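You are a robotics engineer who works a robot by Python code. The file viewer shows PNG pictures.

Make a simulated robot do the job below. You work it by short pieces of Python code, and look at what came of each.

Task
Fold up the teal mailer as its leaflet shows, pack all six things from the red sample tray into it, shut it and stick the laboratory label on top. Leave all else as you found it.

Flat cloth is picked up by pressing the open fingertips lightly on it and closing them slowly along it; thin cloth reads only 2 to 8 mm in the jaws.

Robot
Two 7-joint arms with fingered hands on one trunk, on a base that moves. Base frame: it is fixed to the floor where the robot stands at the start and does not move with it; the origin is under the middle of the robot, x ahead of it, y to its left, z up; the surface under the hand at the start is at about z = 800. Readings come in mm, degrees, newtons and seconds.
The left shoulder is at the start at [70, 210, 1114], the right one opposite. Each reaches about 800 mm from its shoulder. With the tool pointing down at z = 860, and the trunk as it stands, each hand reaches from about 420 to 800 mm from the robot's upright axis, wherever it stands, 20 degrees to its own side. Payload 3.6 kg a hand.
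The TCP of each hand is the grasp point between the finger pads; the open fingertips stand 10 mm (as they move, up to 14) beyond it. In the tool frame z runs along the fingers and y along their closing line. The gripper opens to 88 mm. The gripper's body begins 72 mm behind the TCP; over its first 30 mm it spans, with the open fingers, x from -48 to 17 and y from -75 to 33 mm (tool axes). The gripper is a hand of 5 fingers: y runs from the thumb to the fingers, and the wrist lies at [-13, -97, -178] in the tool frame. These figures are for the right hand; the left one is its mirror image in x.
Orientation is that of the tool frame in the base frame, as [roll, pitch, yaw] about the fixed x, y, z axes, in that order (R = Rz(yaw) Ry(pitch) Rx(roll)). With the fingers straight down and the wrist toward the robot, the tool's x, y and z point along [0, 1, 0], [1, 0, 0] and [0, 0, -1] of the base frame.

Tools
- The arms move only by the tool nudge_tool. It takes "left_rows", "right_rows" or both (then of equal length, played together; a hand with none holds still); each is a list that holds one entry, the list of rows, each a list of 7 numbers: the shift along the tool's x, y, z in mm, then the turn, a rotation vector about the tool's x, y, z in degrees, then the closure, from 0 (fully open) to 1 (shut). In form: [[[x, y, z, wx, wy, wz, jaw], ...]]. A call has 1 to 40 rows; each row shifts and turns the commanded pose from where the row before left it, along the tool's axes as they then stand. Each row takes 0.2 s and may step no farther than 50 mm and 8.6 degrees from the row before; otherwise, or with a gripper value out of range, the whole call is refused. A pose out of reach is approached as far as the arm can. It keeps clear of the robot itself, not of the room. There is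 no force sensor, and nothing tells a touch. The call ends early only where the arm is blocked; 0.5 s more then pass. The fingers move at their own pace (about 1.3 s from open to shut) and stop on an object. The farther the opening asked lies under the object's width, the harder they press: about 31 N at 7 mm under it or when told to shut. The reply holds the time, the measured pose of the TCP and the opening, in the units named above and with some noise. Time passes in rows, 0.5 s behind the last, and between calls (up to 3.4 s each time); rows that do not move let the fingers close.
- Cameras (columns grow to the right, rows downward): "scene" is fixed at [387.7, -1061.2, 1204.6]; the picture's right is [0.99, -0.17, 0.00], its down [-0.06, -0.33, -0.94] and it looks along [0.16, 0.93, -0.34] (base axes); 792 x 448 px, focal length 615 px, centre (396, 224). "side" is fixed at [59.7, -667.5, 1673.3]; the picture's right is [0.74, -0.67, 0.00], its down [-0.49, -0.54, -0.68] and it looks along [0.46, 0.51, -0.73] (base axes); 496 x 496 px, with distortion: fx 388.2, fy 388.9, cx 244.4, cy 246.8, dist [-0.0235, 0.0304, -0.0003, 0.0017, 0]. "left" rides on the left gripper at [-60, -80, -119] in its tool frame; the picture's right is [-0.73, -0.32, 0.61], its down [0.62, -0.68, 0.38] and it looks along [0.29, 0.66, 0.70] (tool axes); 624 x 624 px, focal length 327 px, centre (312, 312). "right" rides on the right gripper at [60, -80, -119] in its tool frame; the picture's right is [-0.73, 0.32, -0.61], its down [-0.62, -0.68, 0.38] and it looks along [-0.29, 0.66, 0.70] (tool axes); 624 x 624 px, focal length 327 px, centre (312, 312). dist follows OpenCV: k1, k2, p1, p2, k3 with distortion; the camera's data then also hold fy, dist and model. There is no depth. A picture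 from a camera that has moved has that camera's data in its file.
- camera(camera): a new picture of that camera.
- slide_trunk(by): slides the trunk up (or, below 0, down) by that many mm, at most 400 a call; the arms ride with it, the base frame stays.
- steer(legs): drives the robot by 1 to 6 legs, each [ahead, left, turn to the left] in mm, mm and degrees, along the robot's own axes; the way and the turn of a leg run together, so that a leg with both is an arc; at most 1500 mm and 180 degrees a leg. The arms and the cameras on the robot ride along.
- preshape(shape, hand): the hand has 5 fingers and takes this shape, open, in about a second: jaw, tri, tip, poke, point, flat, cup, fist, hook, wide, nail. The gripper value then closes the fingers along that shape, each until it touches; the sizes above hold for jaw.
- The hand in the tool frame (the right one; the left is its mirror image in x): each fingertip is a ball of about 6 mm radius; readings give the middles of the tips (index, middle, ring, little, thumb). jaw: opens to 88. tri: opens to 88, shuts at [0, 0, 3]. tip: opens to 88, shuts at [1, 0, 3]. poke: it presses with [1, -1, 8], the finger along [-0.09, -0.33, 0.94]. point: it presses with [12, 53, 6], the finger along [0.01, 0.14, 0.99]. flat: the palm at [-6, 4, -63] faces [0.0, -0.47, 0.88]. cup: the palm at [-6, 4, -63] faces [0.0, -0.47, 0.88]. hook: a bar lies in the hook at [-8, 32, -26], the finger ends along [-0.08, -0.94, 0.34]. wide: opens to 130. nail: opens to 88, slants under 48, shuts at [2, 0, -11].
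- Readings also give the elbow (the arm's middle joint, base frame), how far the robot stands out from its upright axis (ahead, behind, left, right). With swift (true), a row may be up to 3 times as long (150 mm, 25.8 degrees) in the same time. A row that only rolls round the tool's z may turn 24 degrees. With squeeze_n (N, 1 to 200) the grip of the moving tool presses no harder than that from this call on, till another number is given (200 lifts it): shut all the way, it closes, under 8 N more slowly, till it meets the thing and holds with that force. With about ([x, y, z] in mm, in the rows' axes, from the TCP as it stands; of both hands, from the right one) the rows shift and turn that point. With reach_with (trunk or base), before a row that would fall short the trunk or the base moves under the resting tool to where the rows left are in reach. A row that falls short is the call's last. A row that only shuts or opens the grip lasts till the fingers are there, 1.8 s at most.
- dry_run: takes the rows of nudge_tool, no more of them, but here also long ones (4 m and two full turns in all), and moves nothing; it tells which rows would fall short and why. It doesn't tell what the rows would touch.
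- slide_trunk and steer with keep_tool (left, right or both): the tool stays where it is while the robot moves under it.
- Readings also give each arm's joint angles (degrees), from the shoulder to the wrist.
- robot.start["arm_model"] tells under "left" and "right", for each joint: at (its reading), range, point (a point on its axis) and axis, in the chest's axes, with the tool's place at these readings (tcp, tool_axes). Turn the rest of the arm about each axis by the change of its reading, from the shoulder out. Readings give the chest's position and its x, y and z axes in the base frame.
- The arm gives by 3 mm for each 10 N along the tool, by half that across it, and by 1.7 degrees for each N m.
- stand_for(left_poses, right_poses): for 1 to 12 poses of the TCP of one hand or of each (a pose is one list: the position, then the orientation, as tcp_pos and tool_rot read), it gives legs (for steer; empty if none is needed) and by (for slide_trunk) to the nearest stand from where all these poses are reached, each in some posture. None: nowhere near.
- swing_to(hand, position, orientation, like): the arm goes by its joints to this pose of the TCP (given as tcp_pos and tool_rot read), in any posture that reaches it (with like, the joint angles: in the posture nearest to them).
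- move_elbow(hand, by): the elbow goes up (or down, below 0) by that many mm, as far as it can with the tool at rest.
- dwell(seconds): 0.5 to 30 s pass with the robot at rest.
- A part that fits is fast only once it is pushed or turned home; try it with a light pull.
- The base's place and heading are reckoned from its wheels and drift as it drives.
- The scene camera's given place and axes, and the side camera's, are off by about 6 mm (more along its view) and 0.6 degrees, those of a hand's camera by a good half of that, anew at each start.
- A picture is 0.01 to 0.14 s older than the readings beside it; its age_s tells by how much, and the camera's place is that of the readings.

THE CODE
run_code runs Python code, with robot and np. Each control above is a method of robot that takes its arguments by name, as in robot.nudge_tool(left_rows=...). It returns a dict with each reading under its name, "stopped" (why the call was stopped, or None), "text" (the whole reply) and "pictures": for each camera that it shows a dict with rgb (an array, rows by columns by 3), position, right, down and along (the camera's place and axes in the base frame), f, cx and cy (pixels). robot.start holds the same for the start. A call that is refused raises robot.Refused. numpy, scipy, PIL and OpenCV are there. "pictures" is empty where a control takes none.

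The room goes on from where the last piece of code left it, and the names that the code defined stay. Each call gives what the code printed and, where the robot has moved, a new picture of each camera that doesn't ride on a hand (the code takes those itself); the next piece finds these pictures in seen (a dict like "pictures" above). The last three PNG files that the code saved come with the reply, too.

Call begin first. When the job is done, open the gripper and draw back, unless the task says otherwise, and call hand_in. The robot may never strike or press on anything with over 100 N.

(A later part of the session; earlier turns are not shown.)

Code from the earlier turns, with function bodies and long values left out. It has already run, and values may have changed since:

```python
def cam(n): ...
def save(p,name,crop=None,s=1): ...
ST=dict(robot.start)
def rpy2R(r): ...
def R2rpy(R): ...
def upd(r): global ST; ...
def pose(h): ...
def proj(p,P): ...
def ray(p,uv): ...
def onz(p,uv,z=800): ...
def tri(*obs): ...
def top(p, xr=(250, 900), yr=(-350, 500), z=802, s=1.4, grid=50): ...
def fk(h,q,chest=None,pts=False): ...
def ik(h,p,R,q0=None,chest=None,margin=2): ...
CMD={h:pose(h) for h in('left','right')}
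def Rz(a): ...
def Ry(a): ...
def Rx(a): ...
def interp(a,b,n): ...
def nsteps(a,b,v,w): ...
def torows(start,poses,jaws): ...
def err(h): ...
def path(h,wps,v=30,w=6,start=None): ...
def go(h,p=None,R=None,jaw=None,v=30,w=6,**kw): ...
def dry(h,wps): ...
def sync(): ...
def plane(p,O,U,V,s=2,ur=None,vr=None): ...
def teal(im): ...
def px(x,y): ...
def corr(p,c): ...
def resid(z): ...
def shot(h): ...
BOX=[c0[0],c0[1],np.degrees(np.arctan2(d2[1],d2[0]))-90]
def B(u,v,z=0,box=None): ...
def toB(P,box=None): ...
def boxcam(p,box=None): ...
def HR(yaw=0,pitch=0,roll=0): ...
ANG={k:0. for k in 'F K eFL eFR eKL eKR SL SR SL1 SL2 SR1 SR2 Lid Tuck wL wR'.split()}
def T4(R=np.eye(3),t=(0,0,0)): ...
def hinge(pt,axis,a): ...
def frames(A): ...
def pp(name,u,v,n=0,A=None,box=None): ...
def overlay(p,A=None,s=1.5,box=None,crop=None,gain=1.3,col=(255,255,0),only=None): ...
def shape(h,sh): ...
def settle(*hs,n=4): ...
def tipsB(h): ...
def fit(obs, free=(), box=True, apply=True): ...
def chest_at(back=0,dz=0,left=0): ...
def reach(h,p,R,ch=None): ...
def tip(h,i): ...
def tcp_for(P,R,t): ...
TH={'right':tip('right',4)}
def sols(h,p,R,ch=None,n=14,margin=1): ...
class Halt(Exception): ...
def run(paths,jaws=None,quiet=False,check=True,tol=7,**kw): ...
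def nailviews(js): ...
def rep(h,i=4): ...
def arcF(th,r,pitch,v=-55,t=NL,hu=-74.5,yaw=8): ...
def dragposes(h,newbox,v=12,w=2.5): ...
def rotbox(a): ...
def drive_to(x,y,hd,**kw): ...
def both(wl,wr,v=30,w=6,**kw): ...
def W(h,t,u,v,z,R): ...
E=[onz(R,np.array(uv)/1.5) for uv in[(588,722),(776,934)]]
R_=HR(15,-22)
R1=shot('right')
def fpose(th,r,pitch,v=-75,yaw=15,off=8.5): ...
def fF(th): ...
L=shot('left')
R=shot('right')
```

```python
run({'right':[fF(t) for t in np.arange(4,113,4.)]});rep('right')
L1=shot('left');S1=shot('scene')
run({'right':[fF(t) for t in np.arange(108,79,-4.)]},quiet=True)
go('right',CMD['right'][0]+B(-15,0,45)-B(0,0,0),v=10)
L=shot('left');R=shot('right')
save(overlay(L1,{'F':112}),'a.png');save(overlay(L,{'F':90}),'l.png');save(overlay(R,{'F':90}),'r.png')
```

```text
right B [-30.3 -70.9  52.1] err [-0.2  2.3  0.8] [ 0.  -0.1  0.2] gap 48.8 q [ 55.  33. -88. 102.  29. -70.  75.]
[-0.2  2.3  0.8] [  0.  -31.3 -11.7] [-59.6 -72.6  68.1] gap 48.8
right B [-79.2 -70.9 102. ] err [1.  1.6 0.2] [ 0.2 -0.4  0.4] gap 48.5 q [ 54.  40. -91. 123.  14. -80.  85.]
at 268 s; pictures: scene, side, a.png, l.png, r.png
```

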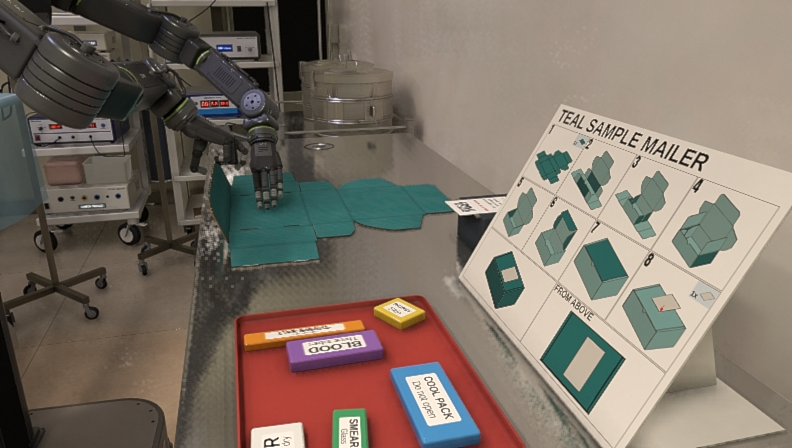

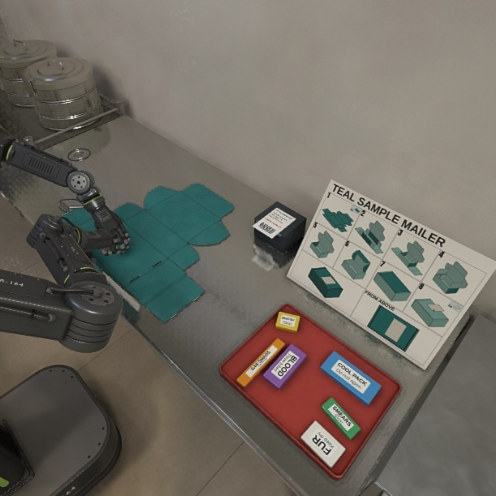

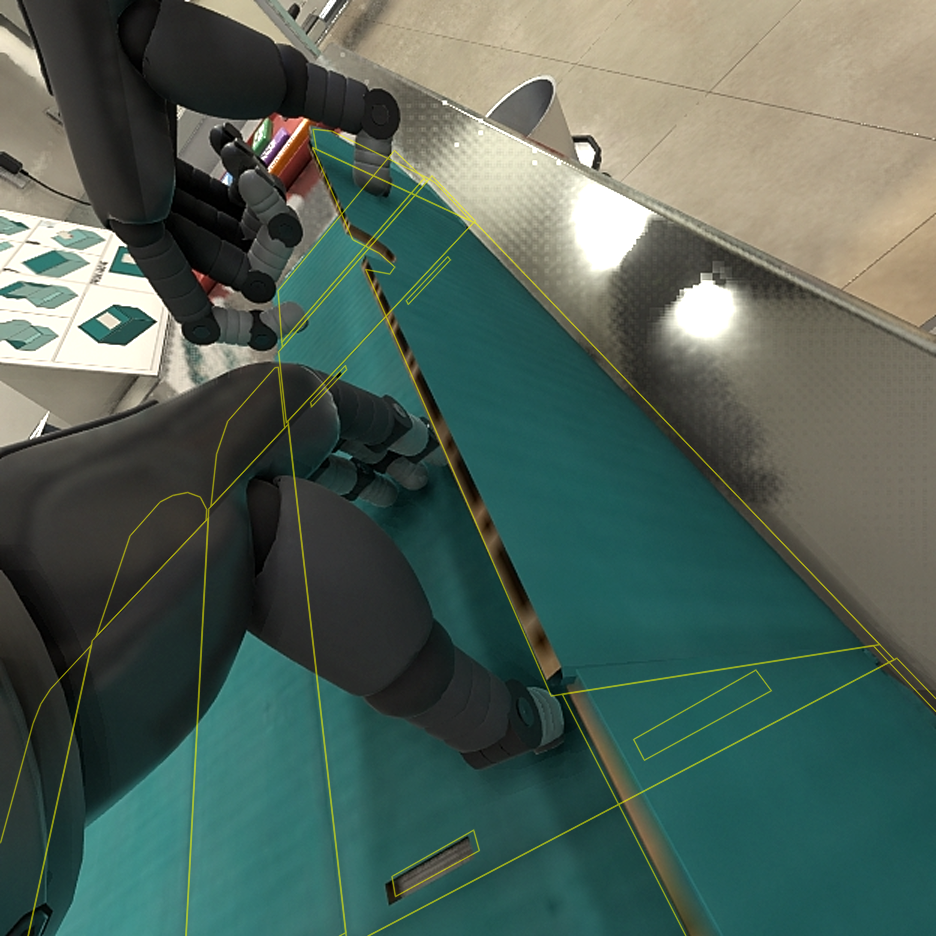

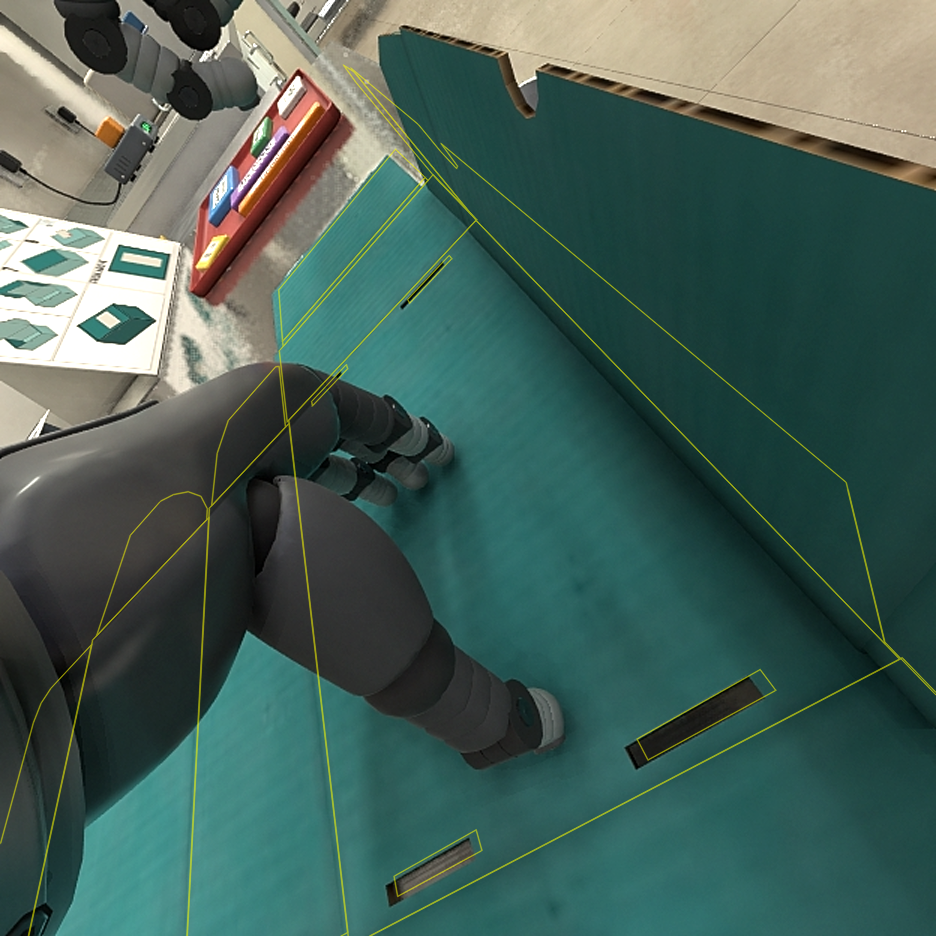

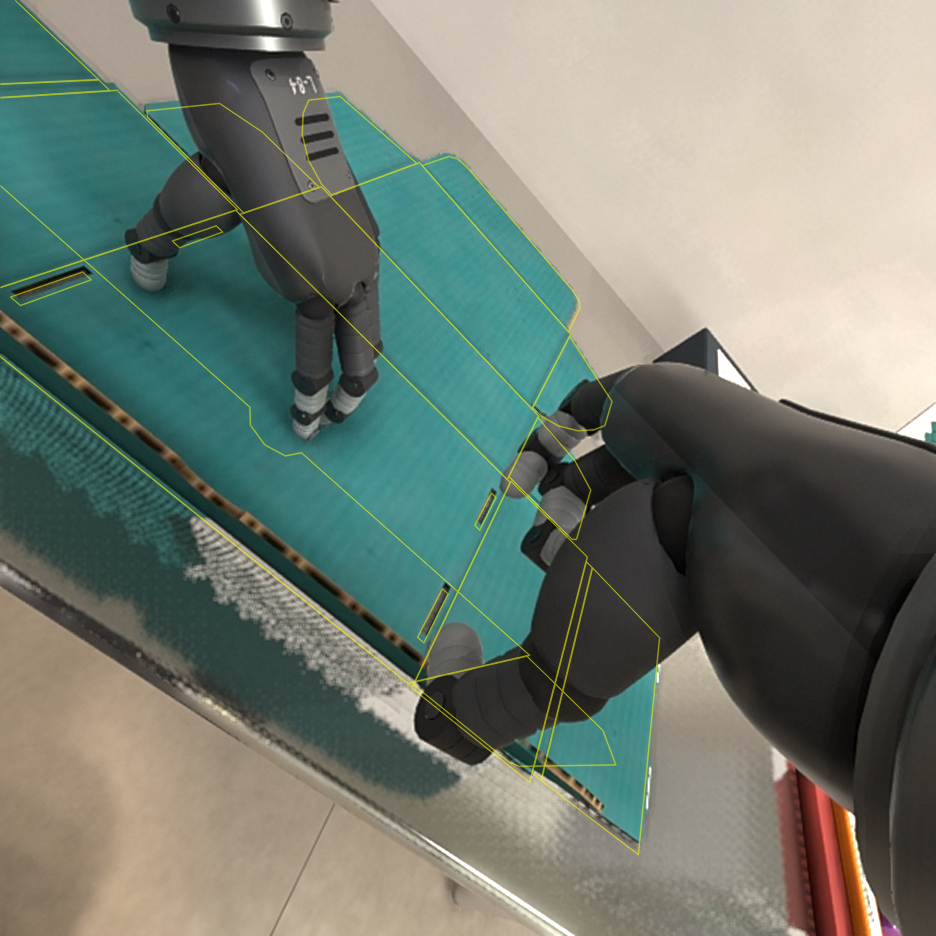

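```python
ANG['F']=70
fit([(L,'base',(-40.5,-111.5,1),(423,285),1.5),(L,'base',(40.5,111.5,1),(432,872),1.5),(L,'base',(-40.5,111.5,1),(695,722),1.5),(R,'base',(-40.5,111.5,1),(50,282),1.5),(R,'base',(-40.5,-111.5,1),(434,611),1.5),
(L,'F',(-158.5,-10,0),(503,55),1.5),(L,'F',(-158.5,10,0),(544,68),1.5),(L,'F',(-158.5,-115.5,0),(404,28),1.5)],free=['F'])
upd(robot.dwell(seconds=15));L2=shot('left')
save(overlay(L2),'l.png')
```

```text
box [328.4 175.6   3.6] {'F': np.float64(70.6)} res [ 0.7 -0.9 -0.8  1.2  1.7  1.   3.3  1.1  1.3 -1.8  1.2 -0.3 -2.3 -2.3 -1.5 -1.7]
at 283 s; pictures: scene, side, l.png
```

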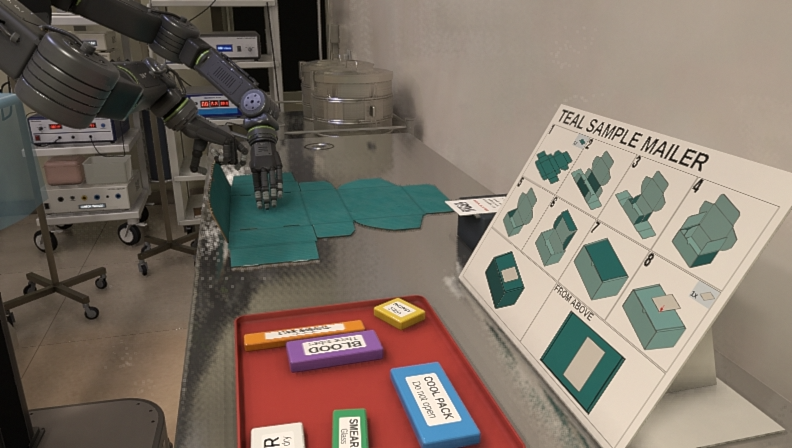

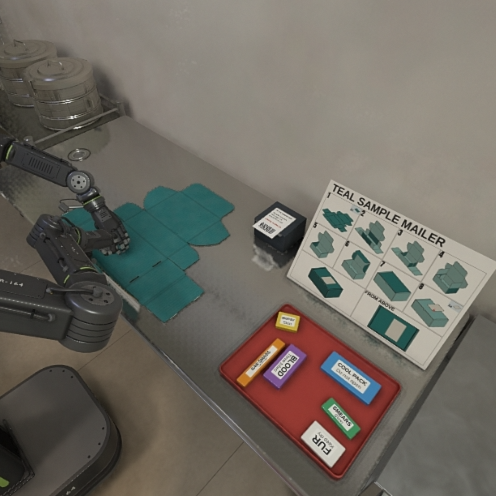

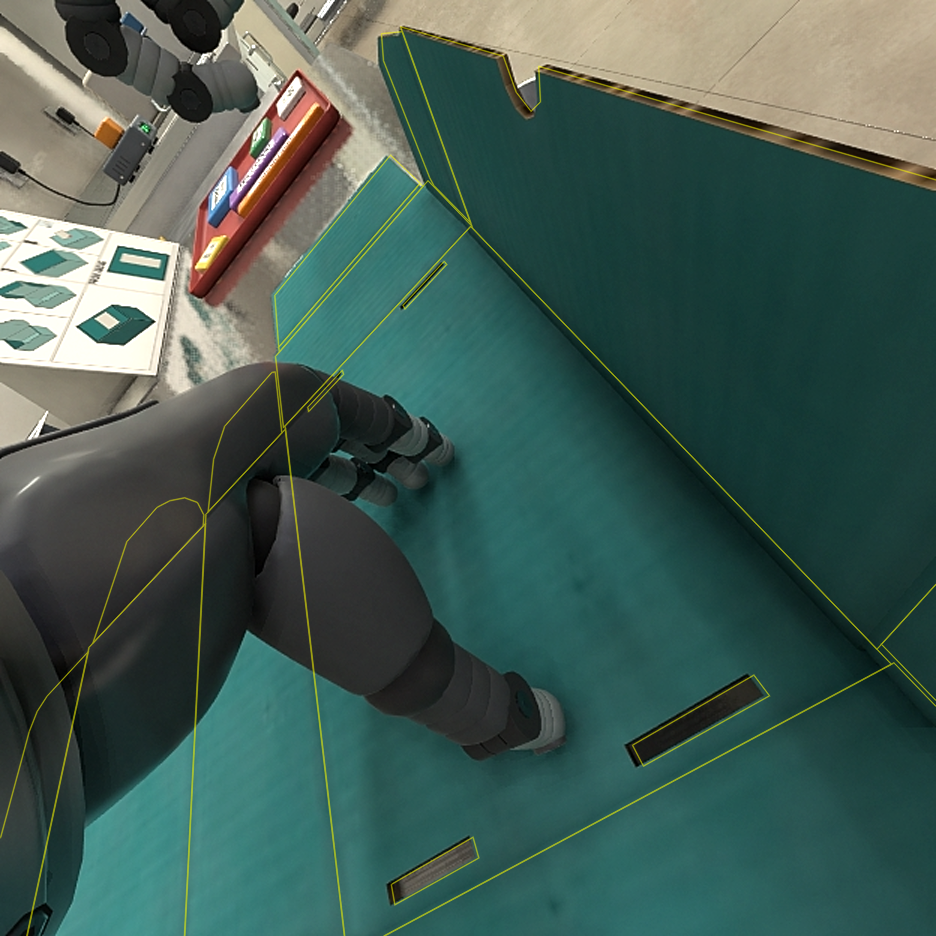

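```python
def hold(h,u,v,R,z=6,lift=True):
    if lift: go(h,CMD[h][0]+[0,0,18],quiet=True,v=10)
    go(h,B(u,v,24),R,quiet=True);go(h,B(u,v,z),v=6,tol=10)
hold('left',30,50,HR(-90,0))
def fF(th): return fpose(th,np.interp(th,[60,90,140],[73,68,67]),np.interp(th,[0,90,140],[-22,0,20]),yaw=np.interp(th,[0,90],[15,3]))
a=fF(62)
run({'right':path('right',[(a[0]+[0,0,30],a[1]),a],v=10)+[fF(t) for t in np.arange(66,135,4.)]});rep('right')
L1=shot('left')
run({'right':[fF(t) for t in np.arange(130,83,-4.)]},quiet=True)
go('right',CMD['right'][0]+B(-10,0,45)-B(0,0,0),v=10)
L=shot('left');R=shot('right')
save(overlay(L1,{'F':134}),'a.png');save(overlay(L,{'F':90}),'l.png');save(overlay(R,{'F':90}),'r.png')
```

```text
left B [31.8 49.  10.8] err [ 1.9 -0.9  4.8] [-1.  -0.5 -0.1] gap 79.4 q [ 62.  21. -94.  57. 116. -44. -74.]
right B [ -8.8 -71.   36.2] err [1.  2.5 0.8] [-0.1 -0.4  0.3] gap 48.5 q [ 59.  28. -88.  88.  44. -67.  64.]
[1.  2.5 0.8] [  0.  -31.3 -11.7] [-35.2 -72.5  56.6] gap 48.5
right B [-66.9 -72.8 103.5] err [ 1.8  0.2 -0.1] [-0.2 -0.3  0.2] gap 48.4 q [ 56.  38. -89. 120.  18. -79.  83.]
at 299 s; pictures: scene, side, a.png, l.png, r.png
```

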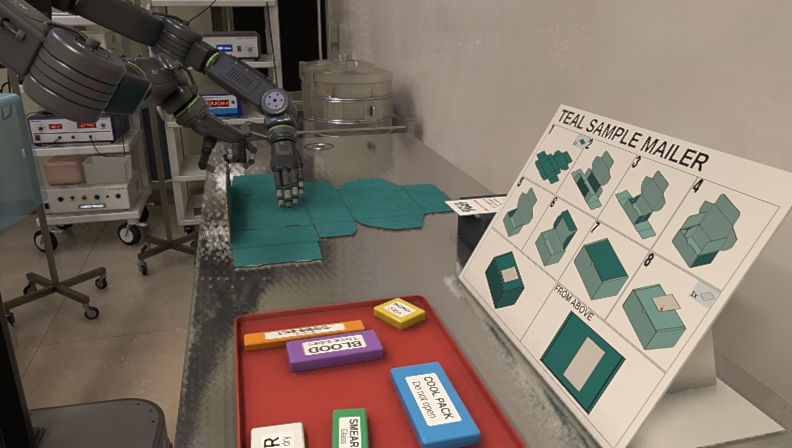

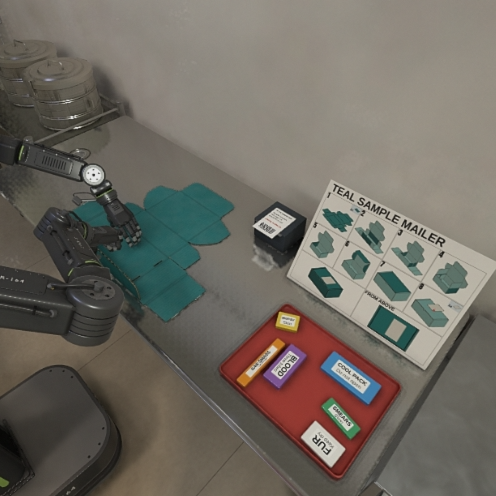

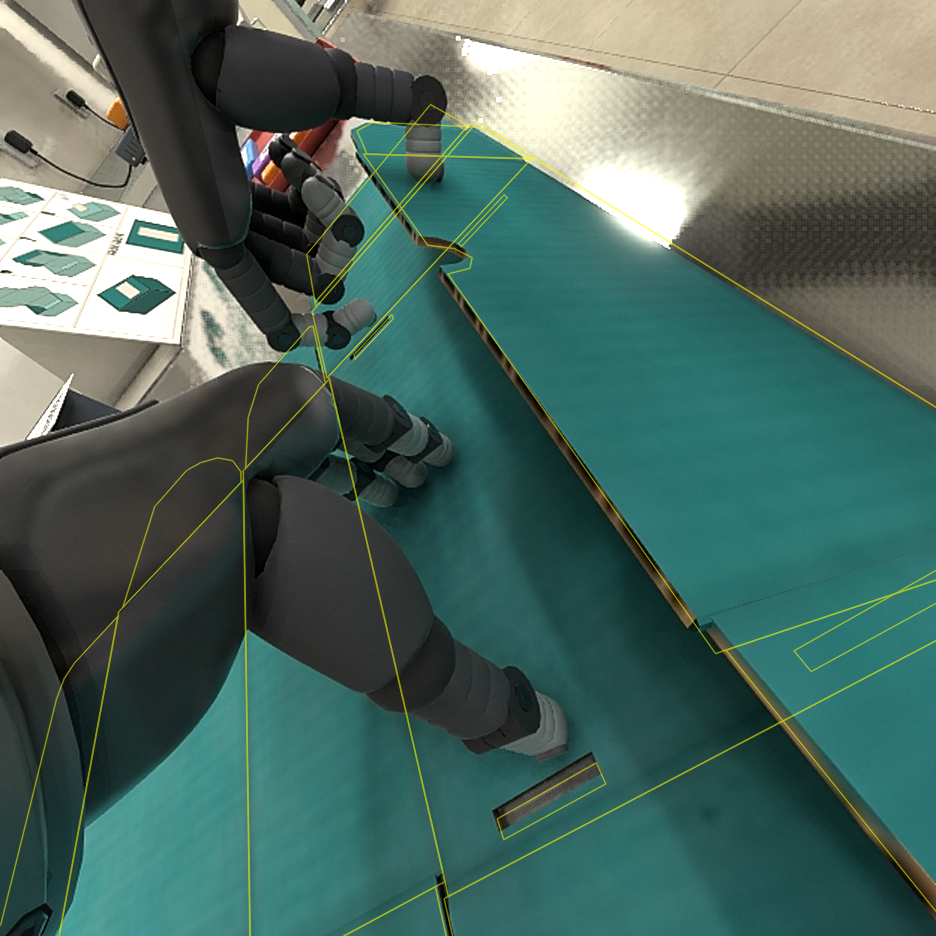

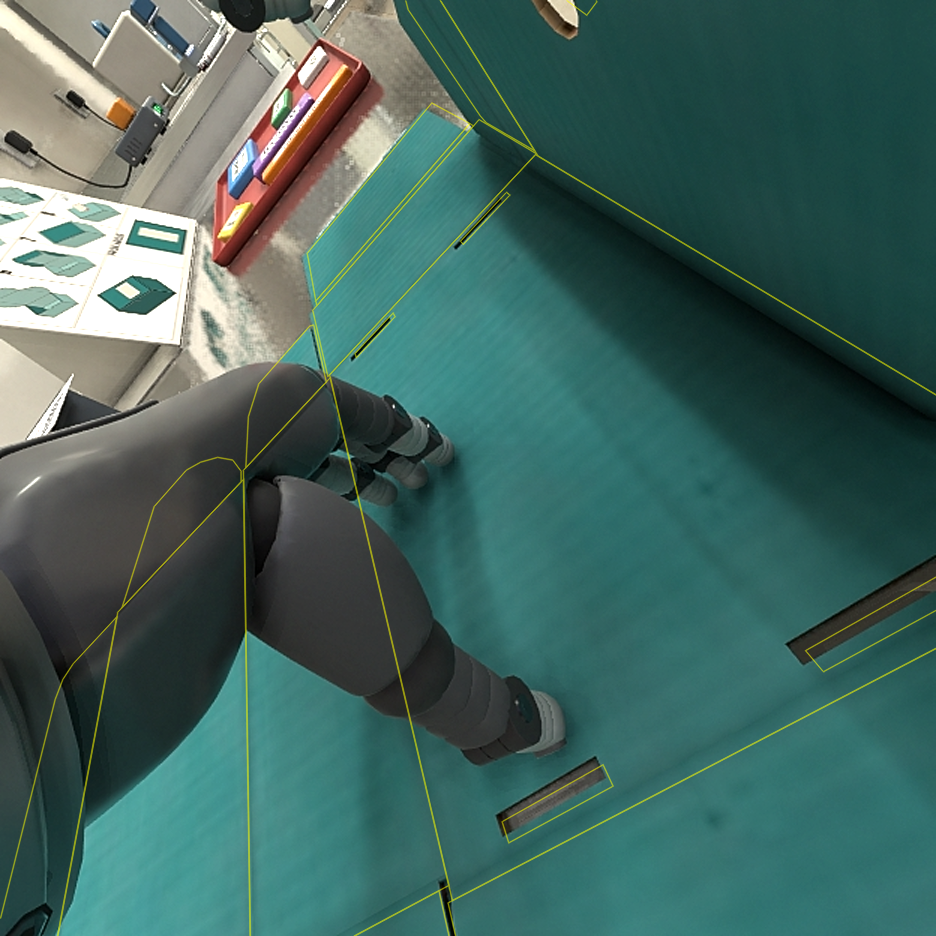

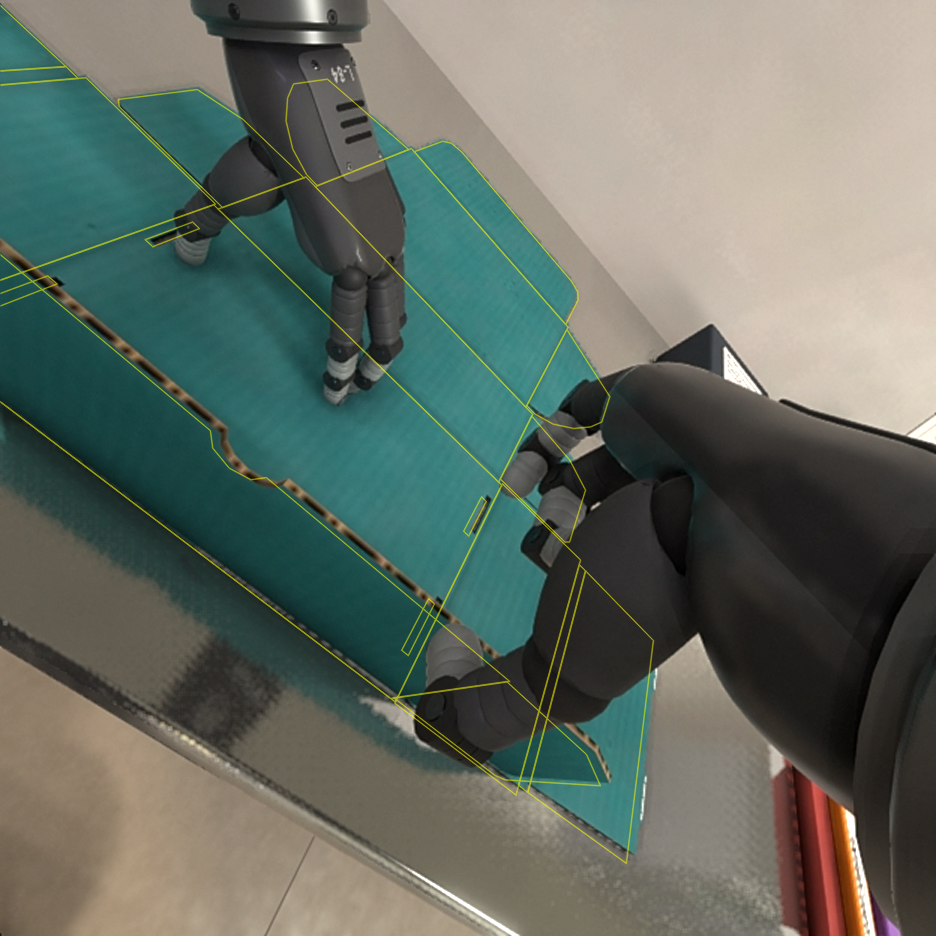

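```python
ANG['F']=91
go('left',CMD['left'][0]+[0,0,110],quiet=True)
go('left',B(40,260,110),HR(-70,-10))
go('right',B(-77,0,125),HR(0,5));shape('right','jaw');go('right',jaw=.45,quiet=True)
L=shot('left');R=shot('right');save(overlay(L),'l.png');save(overlay(R),'r.png')
```

```text
left B [ 40.3 261.9 110.8] err [0.1 1.9 0.8] [-0.3 -0.3  0.1] gap 85.4 q [ 62.  57. -85.  76. 130. -46. -77.]
right B [-75.5   3.6 125.4] err [1.3 3.7 0.4] [ 0.2 -0.4  0.1] gap 48.4 q [  78.   22. -106.  115.   37.  -82.  102.]
at 309 s; pictures: scene, side, l.png, r.png
```

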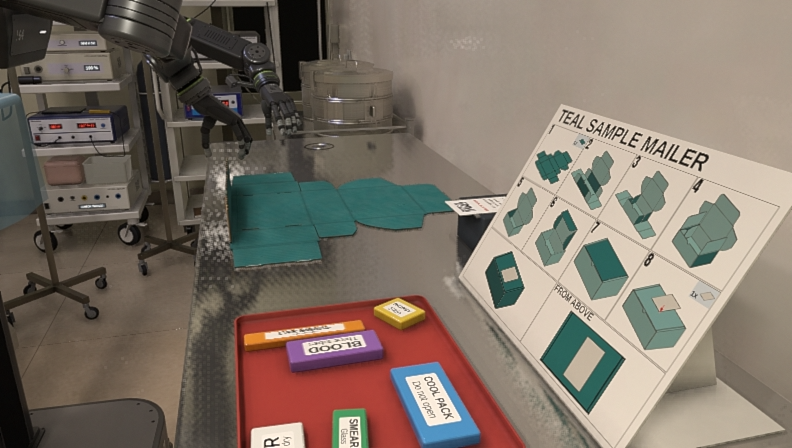

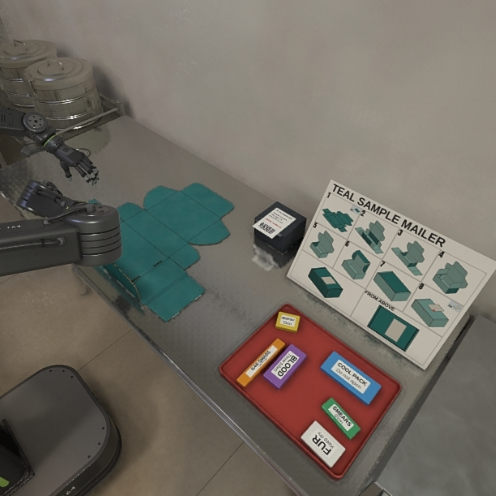

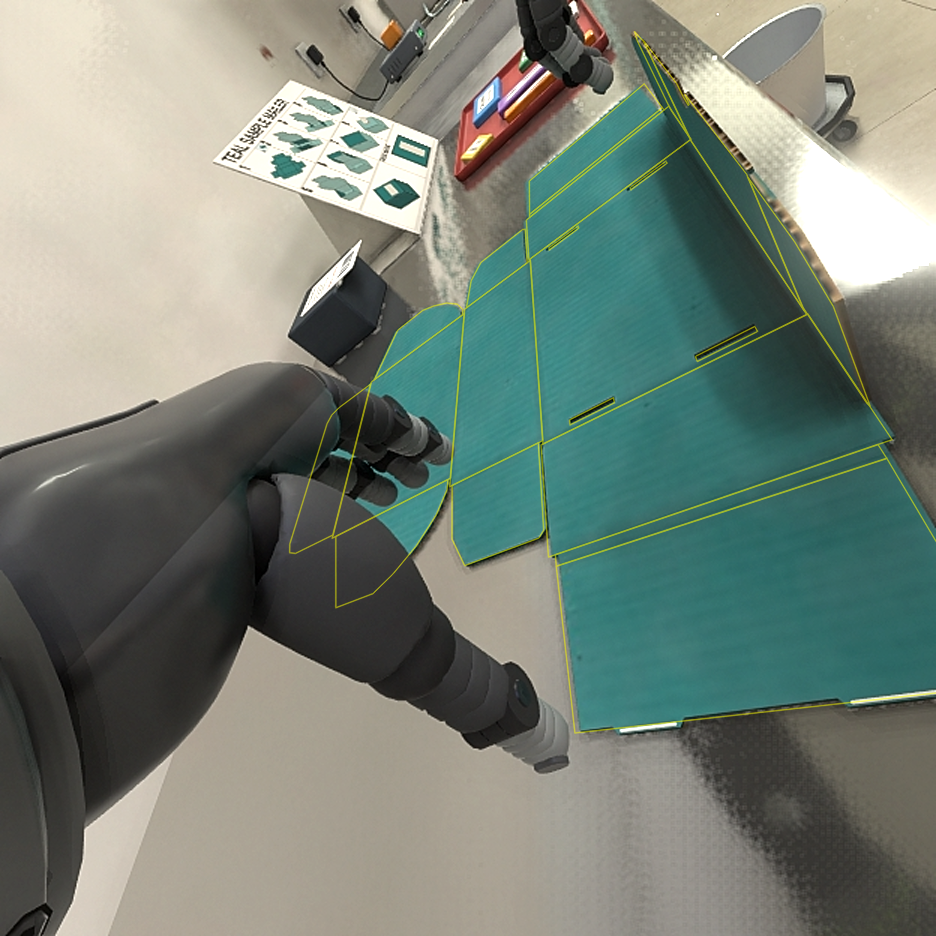

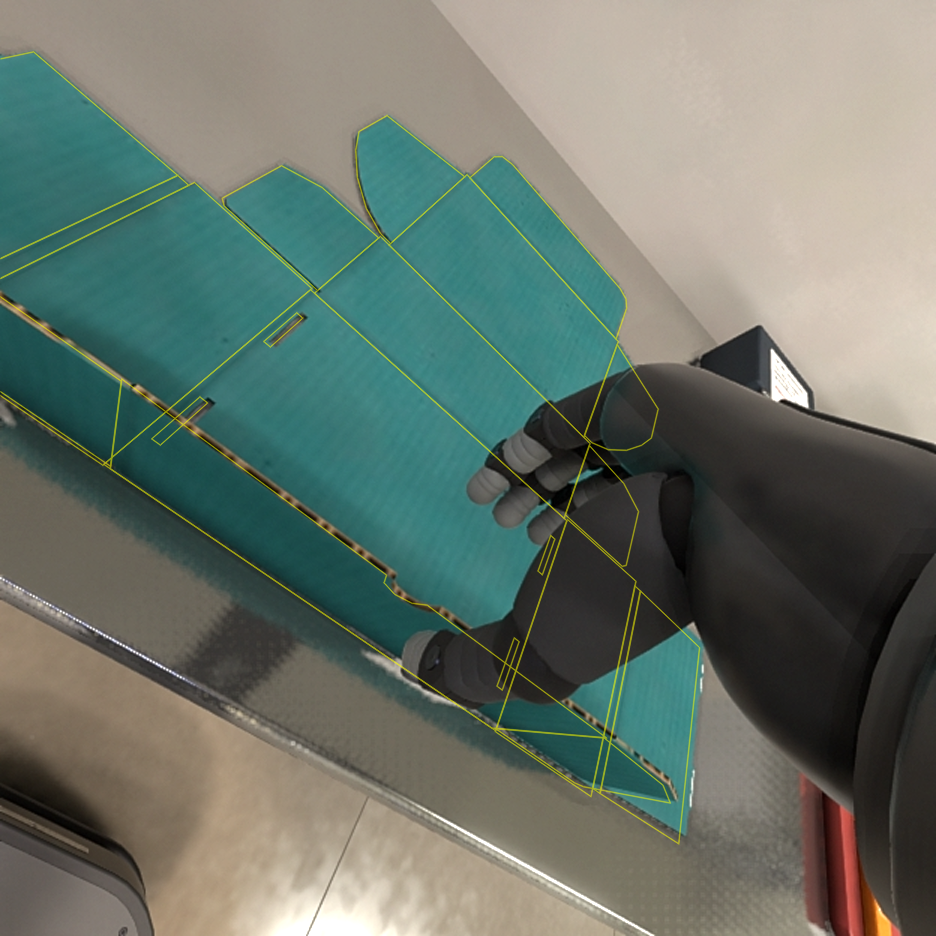

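```python
settle('right',n=1)
go('right',B(-76,0,55),HR(0,0),v=15)
go('right',jaw=1,squeeze_n=15);print(ST['right_fingertips'])
go('right',B(-76,0,105),v=8)
S1=shot('scene');save(S1,'a.png',(170,90,480,290),4)
L=shot('left');save(L,'l.png')
```

```text
right B [-76.5  -0.7  55.3] err [-0.5 -0.7  0.3] [-0.   0.1  0.3] gap 48.1 q [  78.   15. -123.  108.   27.  -73.  116.]
right B [-76.2  -0.2  54.2] err [-0.2 -0.2 -0.8] [-0.   0.1  0.3] gap 0.0 q [  78.   15. -123.  108.   27.  -73.  116.]
[[5.4, 2.1, 2.6], [-9.5, 1.6, 3.5], [-24.0, 1.8, 1.2], [-37.0, 1.3, -10.1], [-0.2, -9.9, 2.7]]
right B [-75.6  -1.  104.1] err [ 0.5 -1.  -0.9] [0.1 0.2 0.2] gap 0.0 q [  85.   17. -120.  115.   34.  -76.  116.]
at 315 s; pictures: scene, side, a.png, l.png
```

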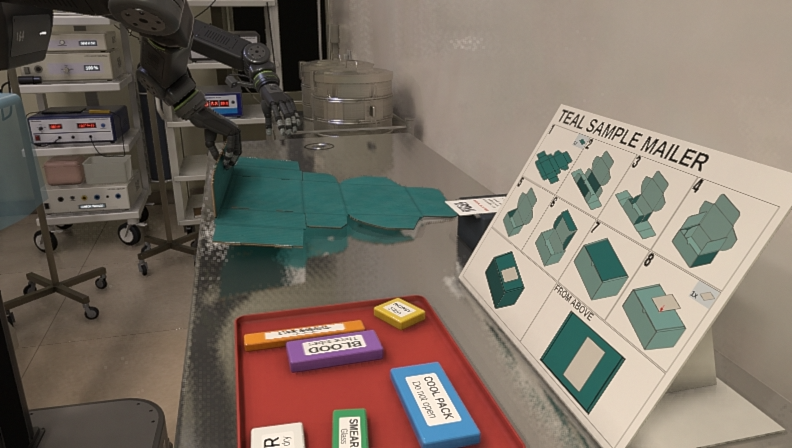

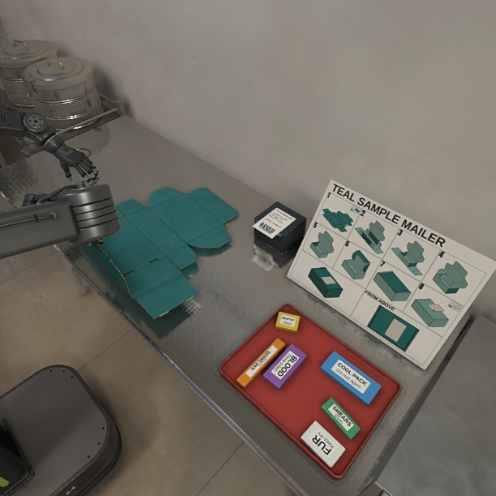

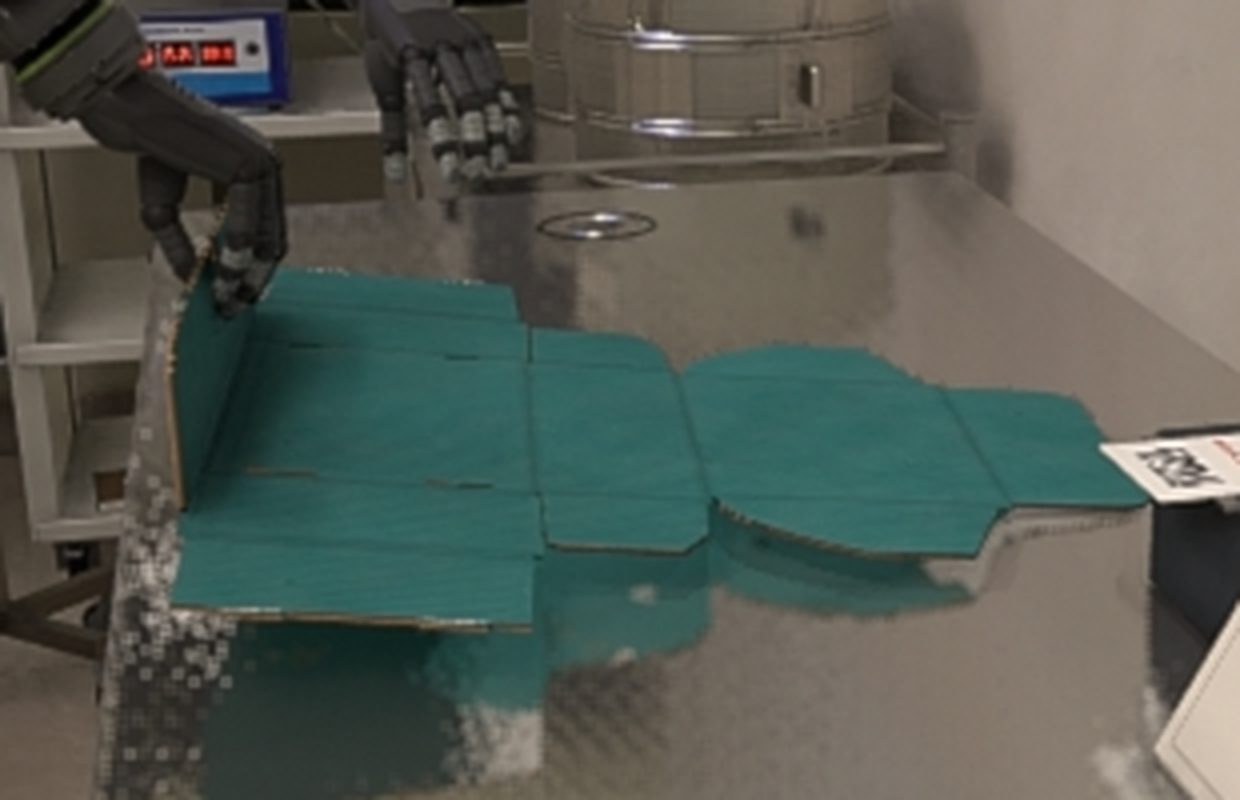

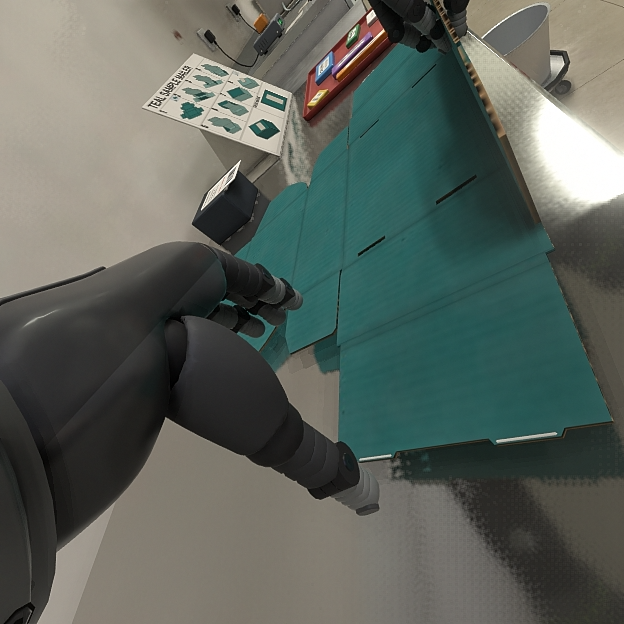

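```python
go('right',B(-76,0,56),v=8)
go('left',B(0,300,150),HR(-70,-10),quiet=True)
for sh in ['cup','hook','flat']:
    shape('left',sh);print(sh,ST['left_fingertips'])
FL=np.array(ST['left_fingertips'])
R=shot('right');save(R,'r.png',s=1.3)
d_t=np.array([0,.88,.47]);d_t/=np.linalg.norm(d_t);n_t=np.array([0,-d_t[2],d_t[1]]);Mt=np.array([d_t,n_t,np.cross(d_t,n_t)]).T
def spat(psi,desc,gam,sg=1):
    # fingers toward -v (sg=1), palm up at psi=0, toward robot at psi=90; desc: tips lower; gam: tips toward +u
    d=np.array([0,-sg,0.]);n=np.array([0,0,1.]);M=np.array([d,n,np.cross(d,n)]).T
    return Rz(BOX[2]+gam*sg)@Rx(desc*sg)@Ry(-psi)@M@Mt.T
def stand(u,v,hd,z):
    return B(u,v,0)*[1,1,0]+[0,0,z],Rz(BOX[2]+hd)
def lp(th,r,psi,desc,gam,v=85):
    R=spat(psi,desc,gam);a=np.radians(th);return W('l',FL[1],77+r*np.cos(a)+8*np.sin(a),v,r*np.sin(a)-8*np.cos(a),R)
tl=[lp(15,130,15,20,15),lp(60,130,60,15,15),lp(100,125,90,15,5),lp(145,120,100,20,0)]
tr=[(B(-76,0,55),HR(0,0)),(B(-70,0,180),HR(0,10)),(B(-15,-40,10),HR(90,0)),(B(0,-245,10),HR(60,0))]
for st in [(-400,0,0,1264),(-400,0,0,1164),(-400,100,-20,1164),(-420,130,-25,1200),(-380,150,-30,1200),(-440,100,-20,1164)]:
    ch=stand(*st);print(st,[ (lambda s:s[0][0] if s else None)(sols('left',*t,ch,n=5)) for t in tl],[(lambda s:s[0][0] if s else None)(sols('right',*t,ch,n=5)) for t in tr])
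```

```text
right B [-76.3  -0.8  55.4] err [-0.3 -0.8 -0.6] [-0.   0.   0.3] gap 0.0 q [  79.   14. -124.  108.   28.  -73.  118.]
cup [[-15.4, 79.9, -20.3], [8.1, 90.8, -18.5], [31.0, 81.4, -20.2], [50.8, 61.8, -28.8], [-48.4, 30.5, -28.1]]
hook [[-6.9, 29.8, -11.9], [9.8, 34.0, -7.2], [24.2, 28.0, -11.9], [40.8, 21.9, -23.8], [-40.1, 42.3, -34.7]]
flat [[-8.9, 77.3, -16.9], [8.7, 85.6, -12.4], [27.2, 80.4, -17.6], [46.1, 60.1, -26.9], [-34.5, 47.7, -39.2]]
(-400, 0, 0, 1264) [None, None, 5, 9] [2, 12, 44, 43]
(-400, 0, 0, 1164) [2, 4, 8, 6] [10, 8, 32, 28]
(-400, 100, -20, 1164) [26, 13, 13, 24] [9, 12, 37, 36]
(-420, 130, -25, 1200) [22, 13, 16, 23] [15, 18, 27, 30]
(-380, 150, -30, 1200) [27, 21, 25, 24] [13, 12, 32, 27]
(-440, 100, -20, 1164) [19, 11, 12, 22] [13, 20, 30, 32]
at 322 s; pictures: scene, side, r.png
```

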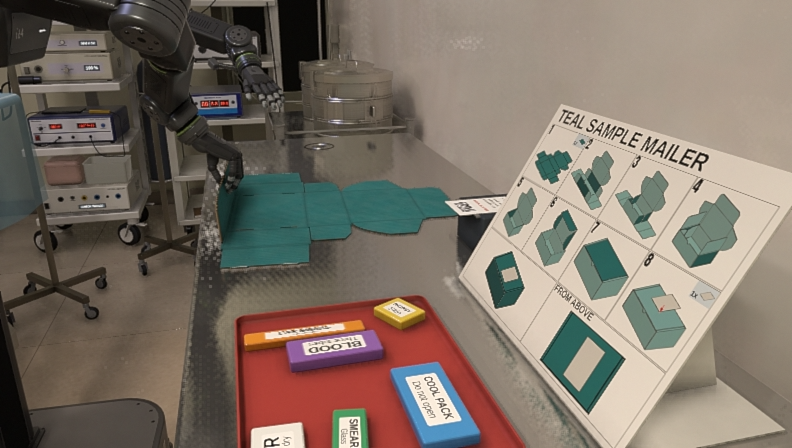

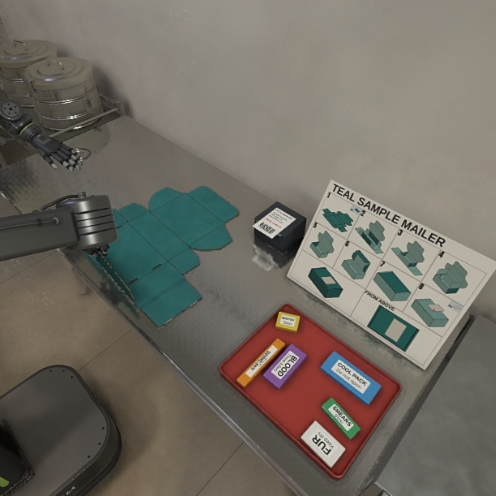

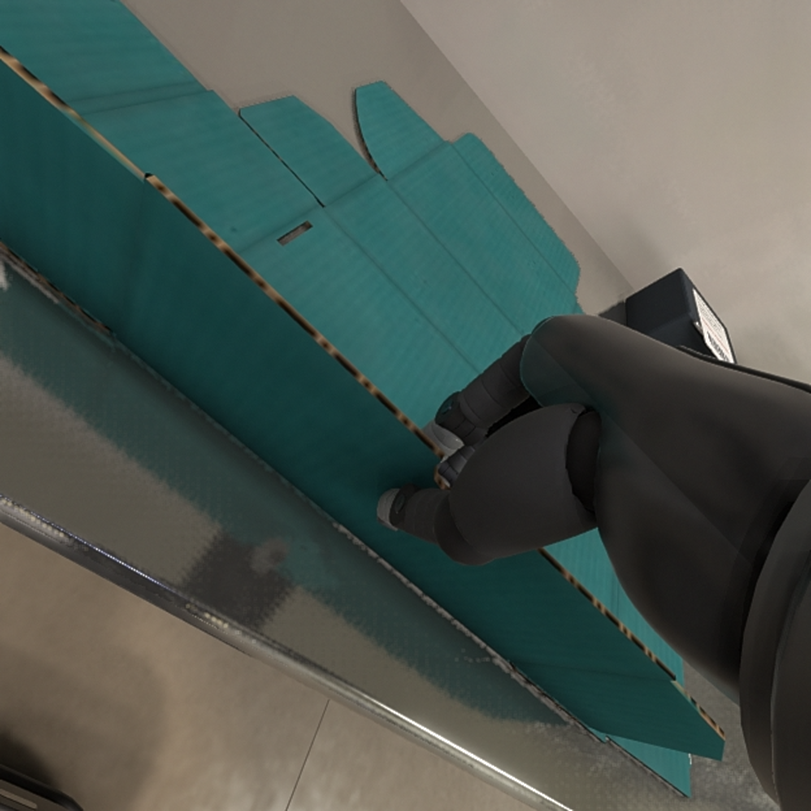

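```python
go('right',jaw=.4,quiet=True)
go('right',B(-80,0,135),HR(0,5),v=15,quiet=True)
go('right',B(-90,-110,150),HR(25,10),quiet=True)
go('left',B(-60,300,200),HR(-60,0),quiet=True)
t=B(-435,130);drive_to(t[0],t[1],BOX[2]-25)
r=upd(robot.slide_trunk(by=float(1200-ST['chest position'][2])));settle('left','right',n=1)
print(toB(pose('left')[0]),toB(pose('right')[0]))
go('right',B(-120,-110,150),HR(15,5))
go('left',B(30,220,170),HR(-70,0))
L=shot('left');R=shot('right');save(overlay(L),'l.png');save(overlay(R),'r.png')
```

```text
None  [-114.8, 276.9, -20.8]
[ 88.  220.8 137. ] [ -97.7 -147.8   88.7]
right B [-120.7 -111.1  149. ] err [-0.7 -1.1 -1. ] [-0.2 -0.1  0.1] gap 53.9 q [ 108.   46. -124.  137.   51.  -49.   66.]
left B [ 27.8 221.7 169.8] err [-2.3  1.5 -0.2] [-0.  -0.   0.1] gap 0.0 q [ 80.  92. -91. 132.  87. -45.  -6.]
at 336 s; pictures: scene, side, l.png, r.png
```

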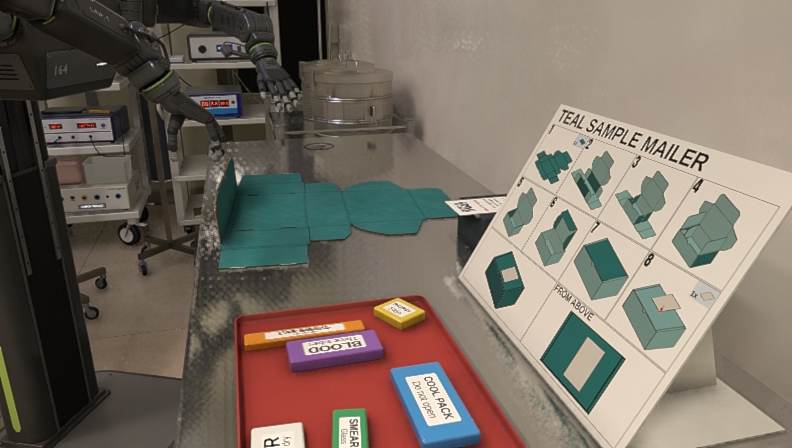

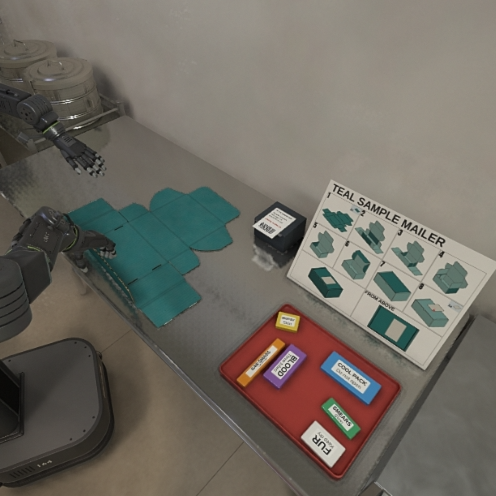

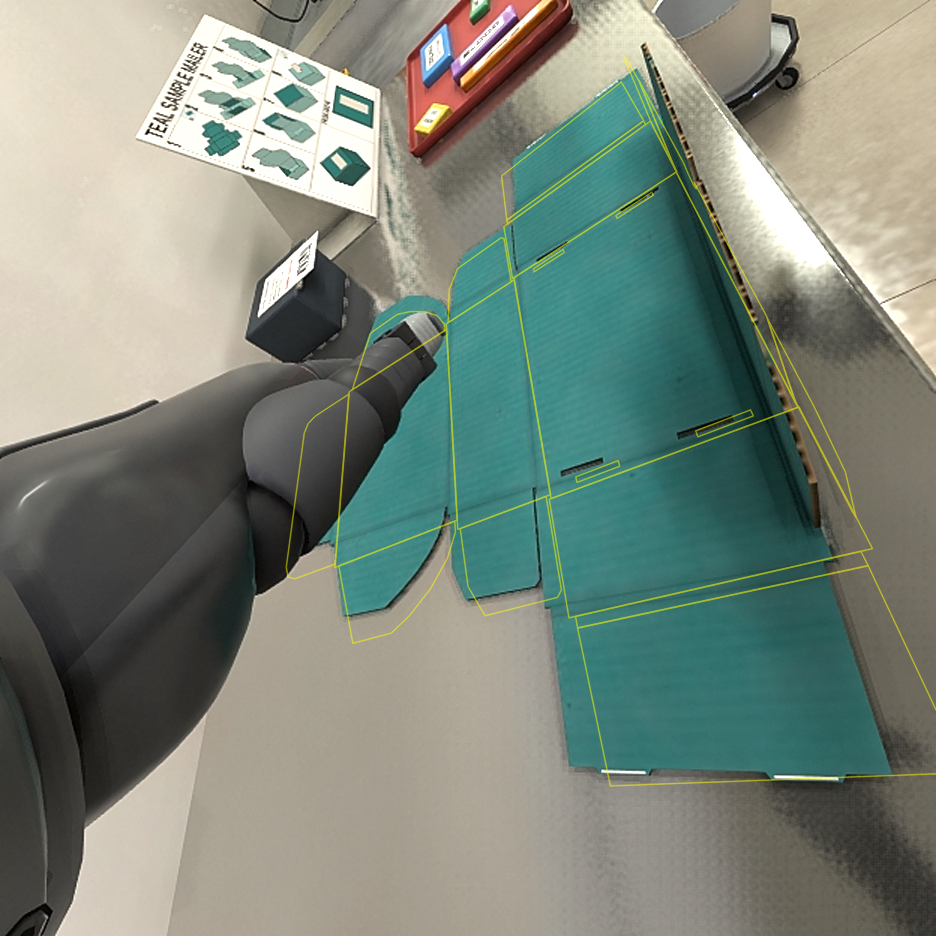

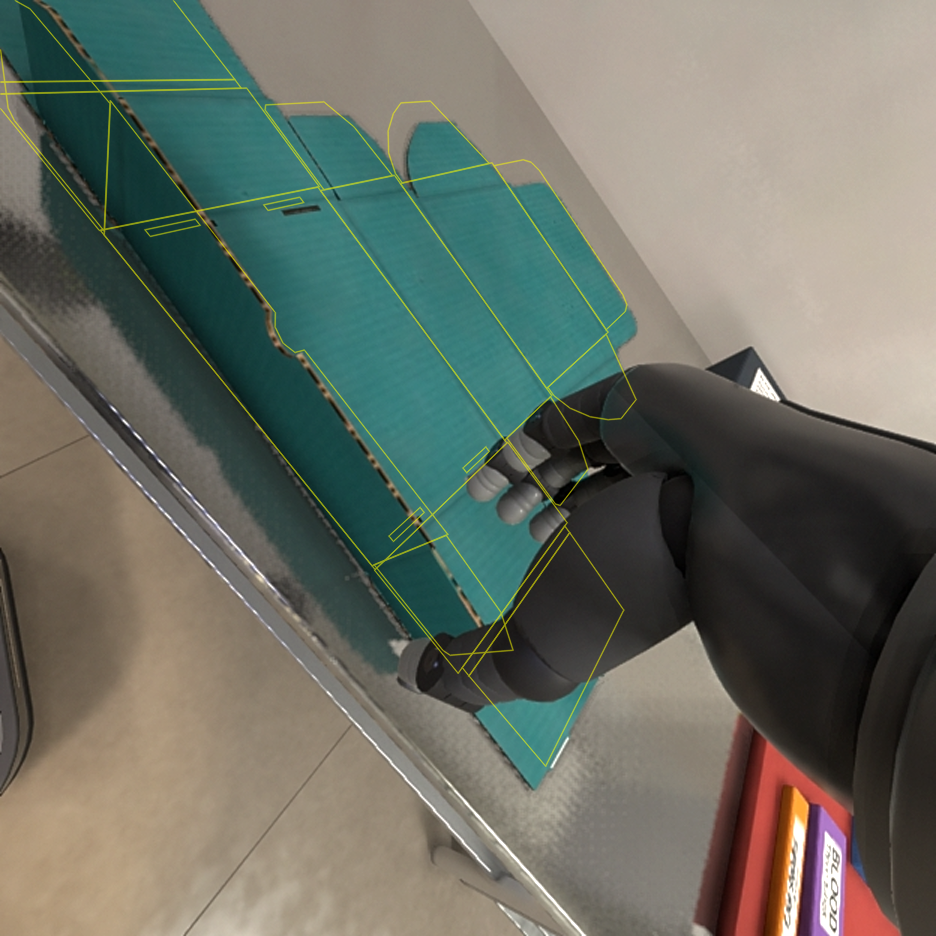

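```python
fit([(L,'base',(-40.5,-111.5,1),(638,199),1.5),(L,'base',(40.5,-111.5,1),(551,254),1.5),(L,'base',(40.5,111.5,1),(582,467),1.5),(R,'base',(40.5,111.5,1),(302,210),1.5),(L,'wL',(277,182,1),(346,614),1.5),(R,'wL',(277,182,1),(455,123),1.5),(R,'SR2',(-71,-288.5,1),(534,786),1.5),(L,'SL2',(-71,288.5,1),(890,773),1.5),
(R,'F',(-158.5,10,0),(268,311),1.5),(R,'F',(-158.5,-10,0),(299,355),1.5)],free=['F'])
E=[onz(R,np.array(uv)/1.5) for uv in[(20,300),(580,925)]];print([toB(e) for e in E])
def chain(h,poses,q0):
    out=[]
    for p,R_ in poses:
        q0,e=ik(h,p,R_,q0,margin=4);out.append((q0.round(0),round(e,1),toB(fk(h,q0,pts=True)[2][3]).round(0),toB(fk(h,q0,pts=True)[2][5]).round(0)))
    return out
tl=[lp(12,130,15,20,15,v=215),lp(12,130,15,20,15),lp(35,130,35,18,15),lp(60,130,60,15,15),lp(100,125,90,15,5),lp(145,120,100,20,0)]
ss=sols('left',*tl[1],n=10)
for s_ in ss[:6]: print(s_)
for o in chain('left',tl,ss[0][1]): print(o)
```

```text
box [331.9 170.8  -0.2] {'F': np.float64(86.5)} res [ 0.2  0.7  0.1 -1.3 -1.2 -0.2  1.3 -0.1 -2.6  2.4 -0.4 -1.5  0.3  2.5  0.4  0.   1.3  1.8 -1.4 -1.7]
[array([-139.3,   89.5,    0. ]), array([ -96.3, -365. ,    0. ])]
(11, array([  40.,   37.,  -59.,   39.,   -5.,   70., -140.]), array([-86., 373., 206.]))
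(11, array([  46.,   39.,  -78.,   39.,   12.,   70., -145.]), array([-74., 375., 223.]))
(10, array([  36.,   35.,  -46.,   39.,  -17.,   71., -136.]), array([-94., 369., 195.]))
(9, array([  51.,   40.,  -94.,   39.,   26.,   72., -150.]), array([-63., 372., 236.]))
(3, array([  62.,   36., -127.,   39., -125.,  -78.,   22.]), array([-44., 355., 259.]))
(2, array([ 30.,  23.,  -5.,  39., 122., -79.,  56.]), array([-113.,  334.,  165.]))
(array([  35.,   50.,  -59.,   40.,    0.,   77., -139.]), np.float64(18.8), array([-106.,  438.,  227.]), array([134., 448.,  60.]))
(array([  40.,   38.,  -61.,   39.,   -3.,   70., -140.]), np.float64(0.0), array([-85., 374., 208.]), array([154., 324.,  45.]))
(array([  40.,   46.,  -59.,   55.,   -8.,   68., -152.]), np.float64(0.0), array([-89., 415., 228.]), array([155., 328.,  93.]))
(array([  37.,   55.,  -56.,   73.,  -16.,   64., -168.]), np.float64(0.0), array([-105.,  456.,  248.]), array([135., 329., 138.]))
(array([  14.,   49.,  -18.,   91.,  -55.,   77., -168.]), np.float64(6.8), array([-158.,  462.,  200.]), array([ 98., 320., 187.]))
(array([   1.,   48.,  -13.,  106.,  -71.,   77., -168.]), np.float64(19.6), array([-202.,  476.,  185.]), array([ 33., 302., 179.]))
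at 336 s; pictures: none, as the robot has not moved
```

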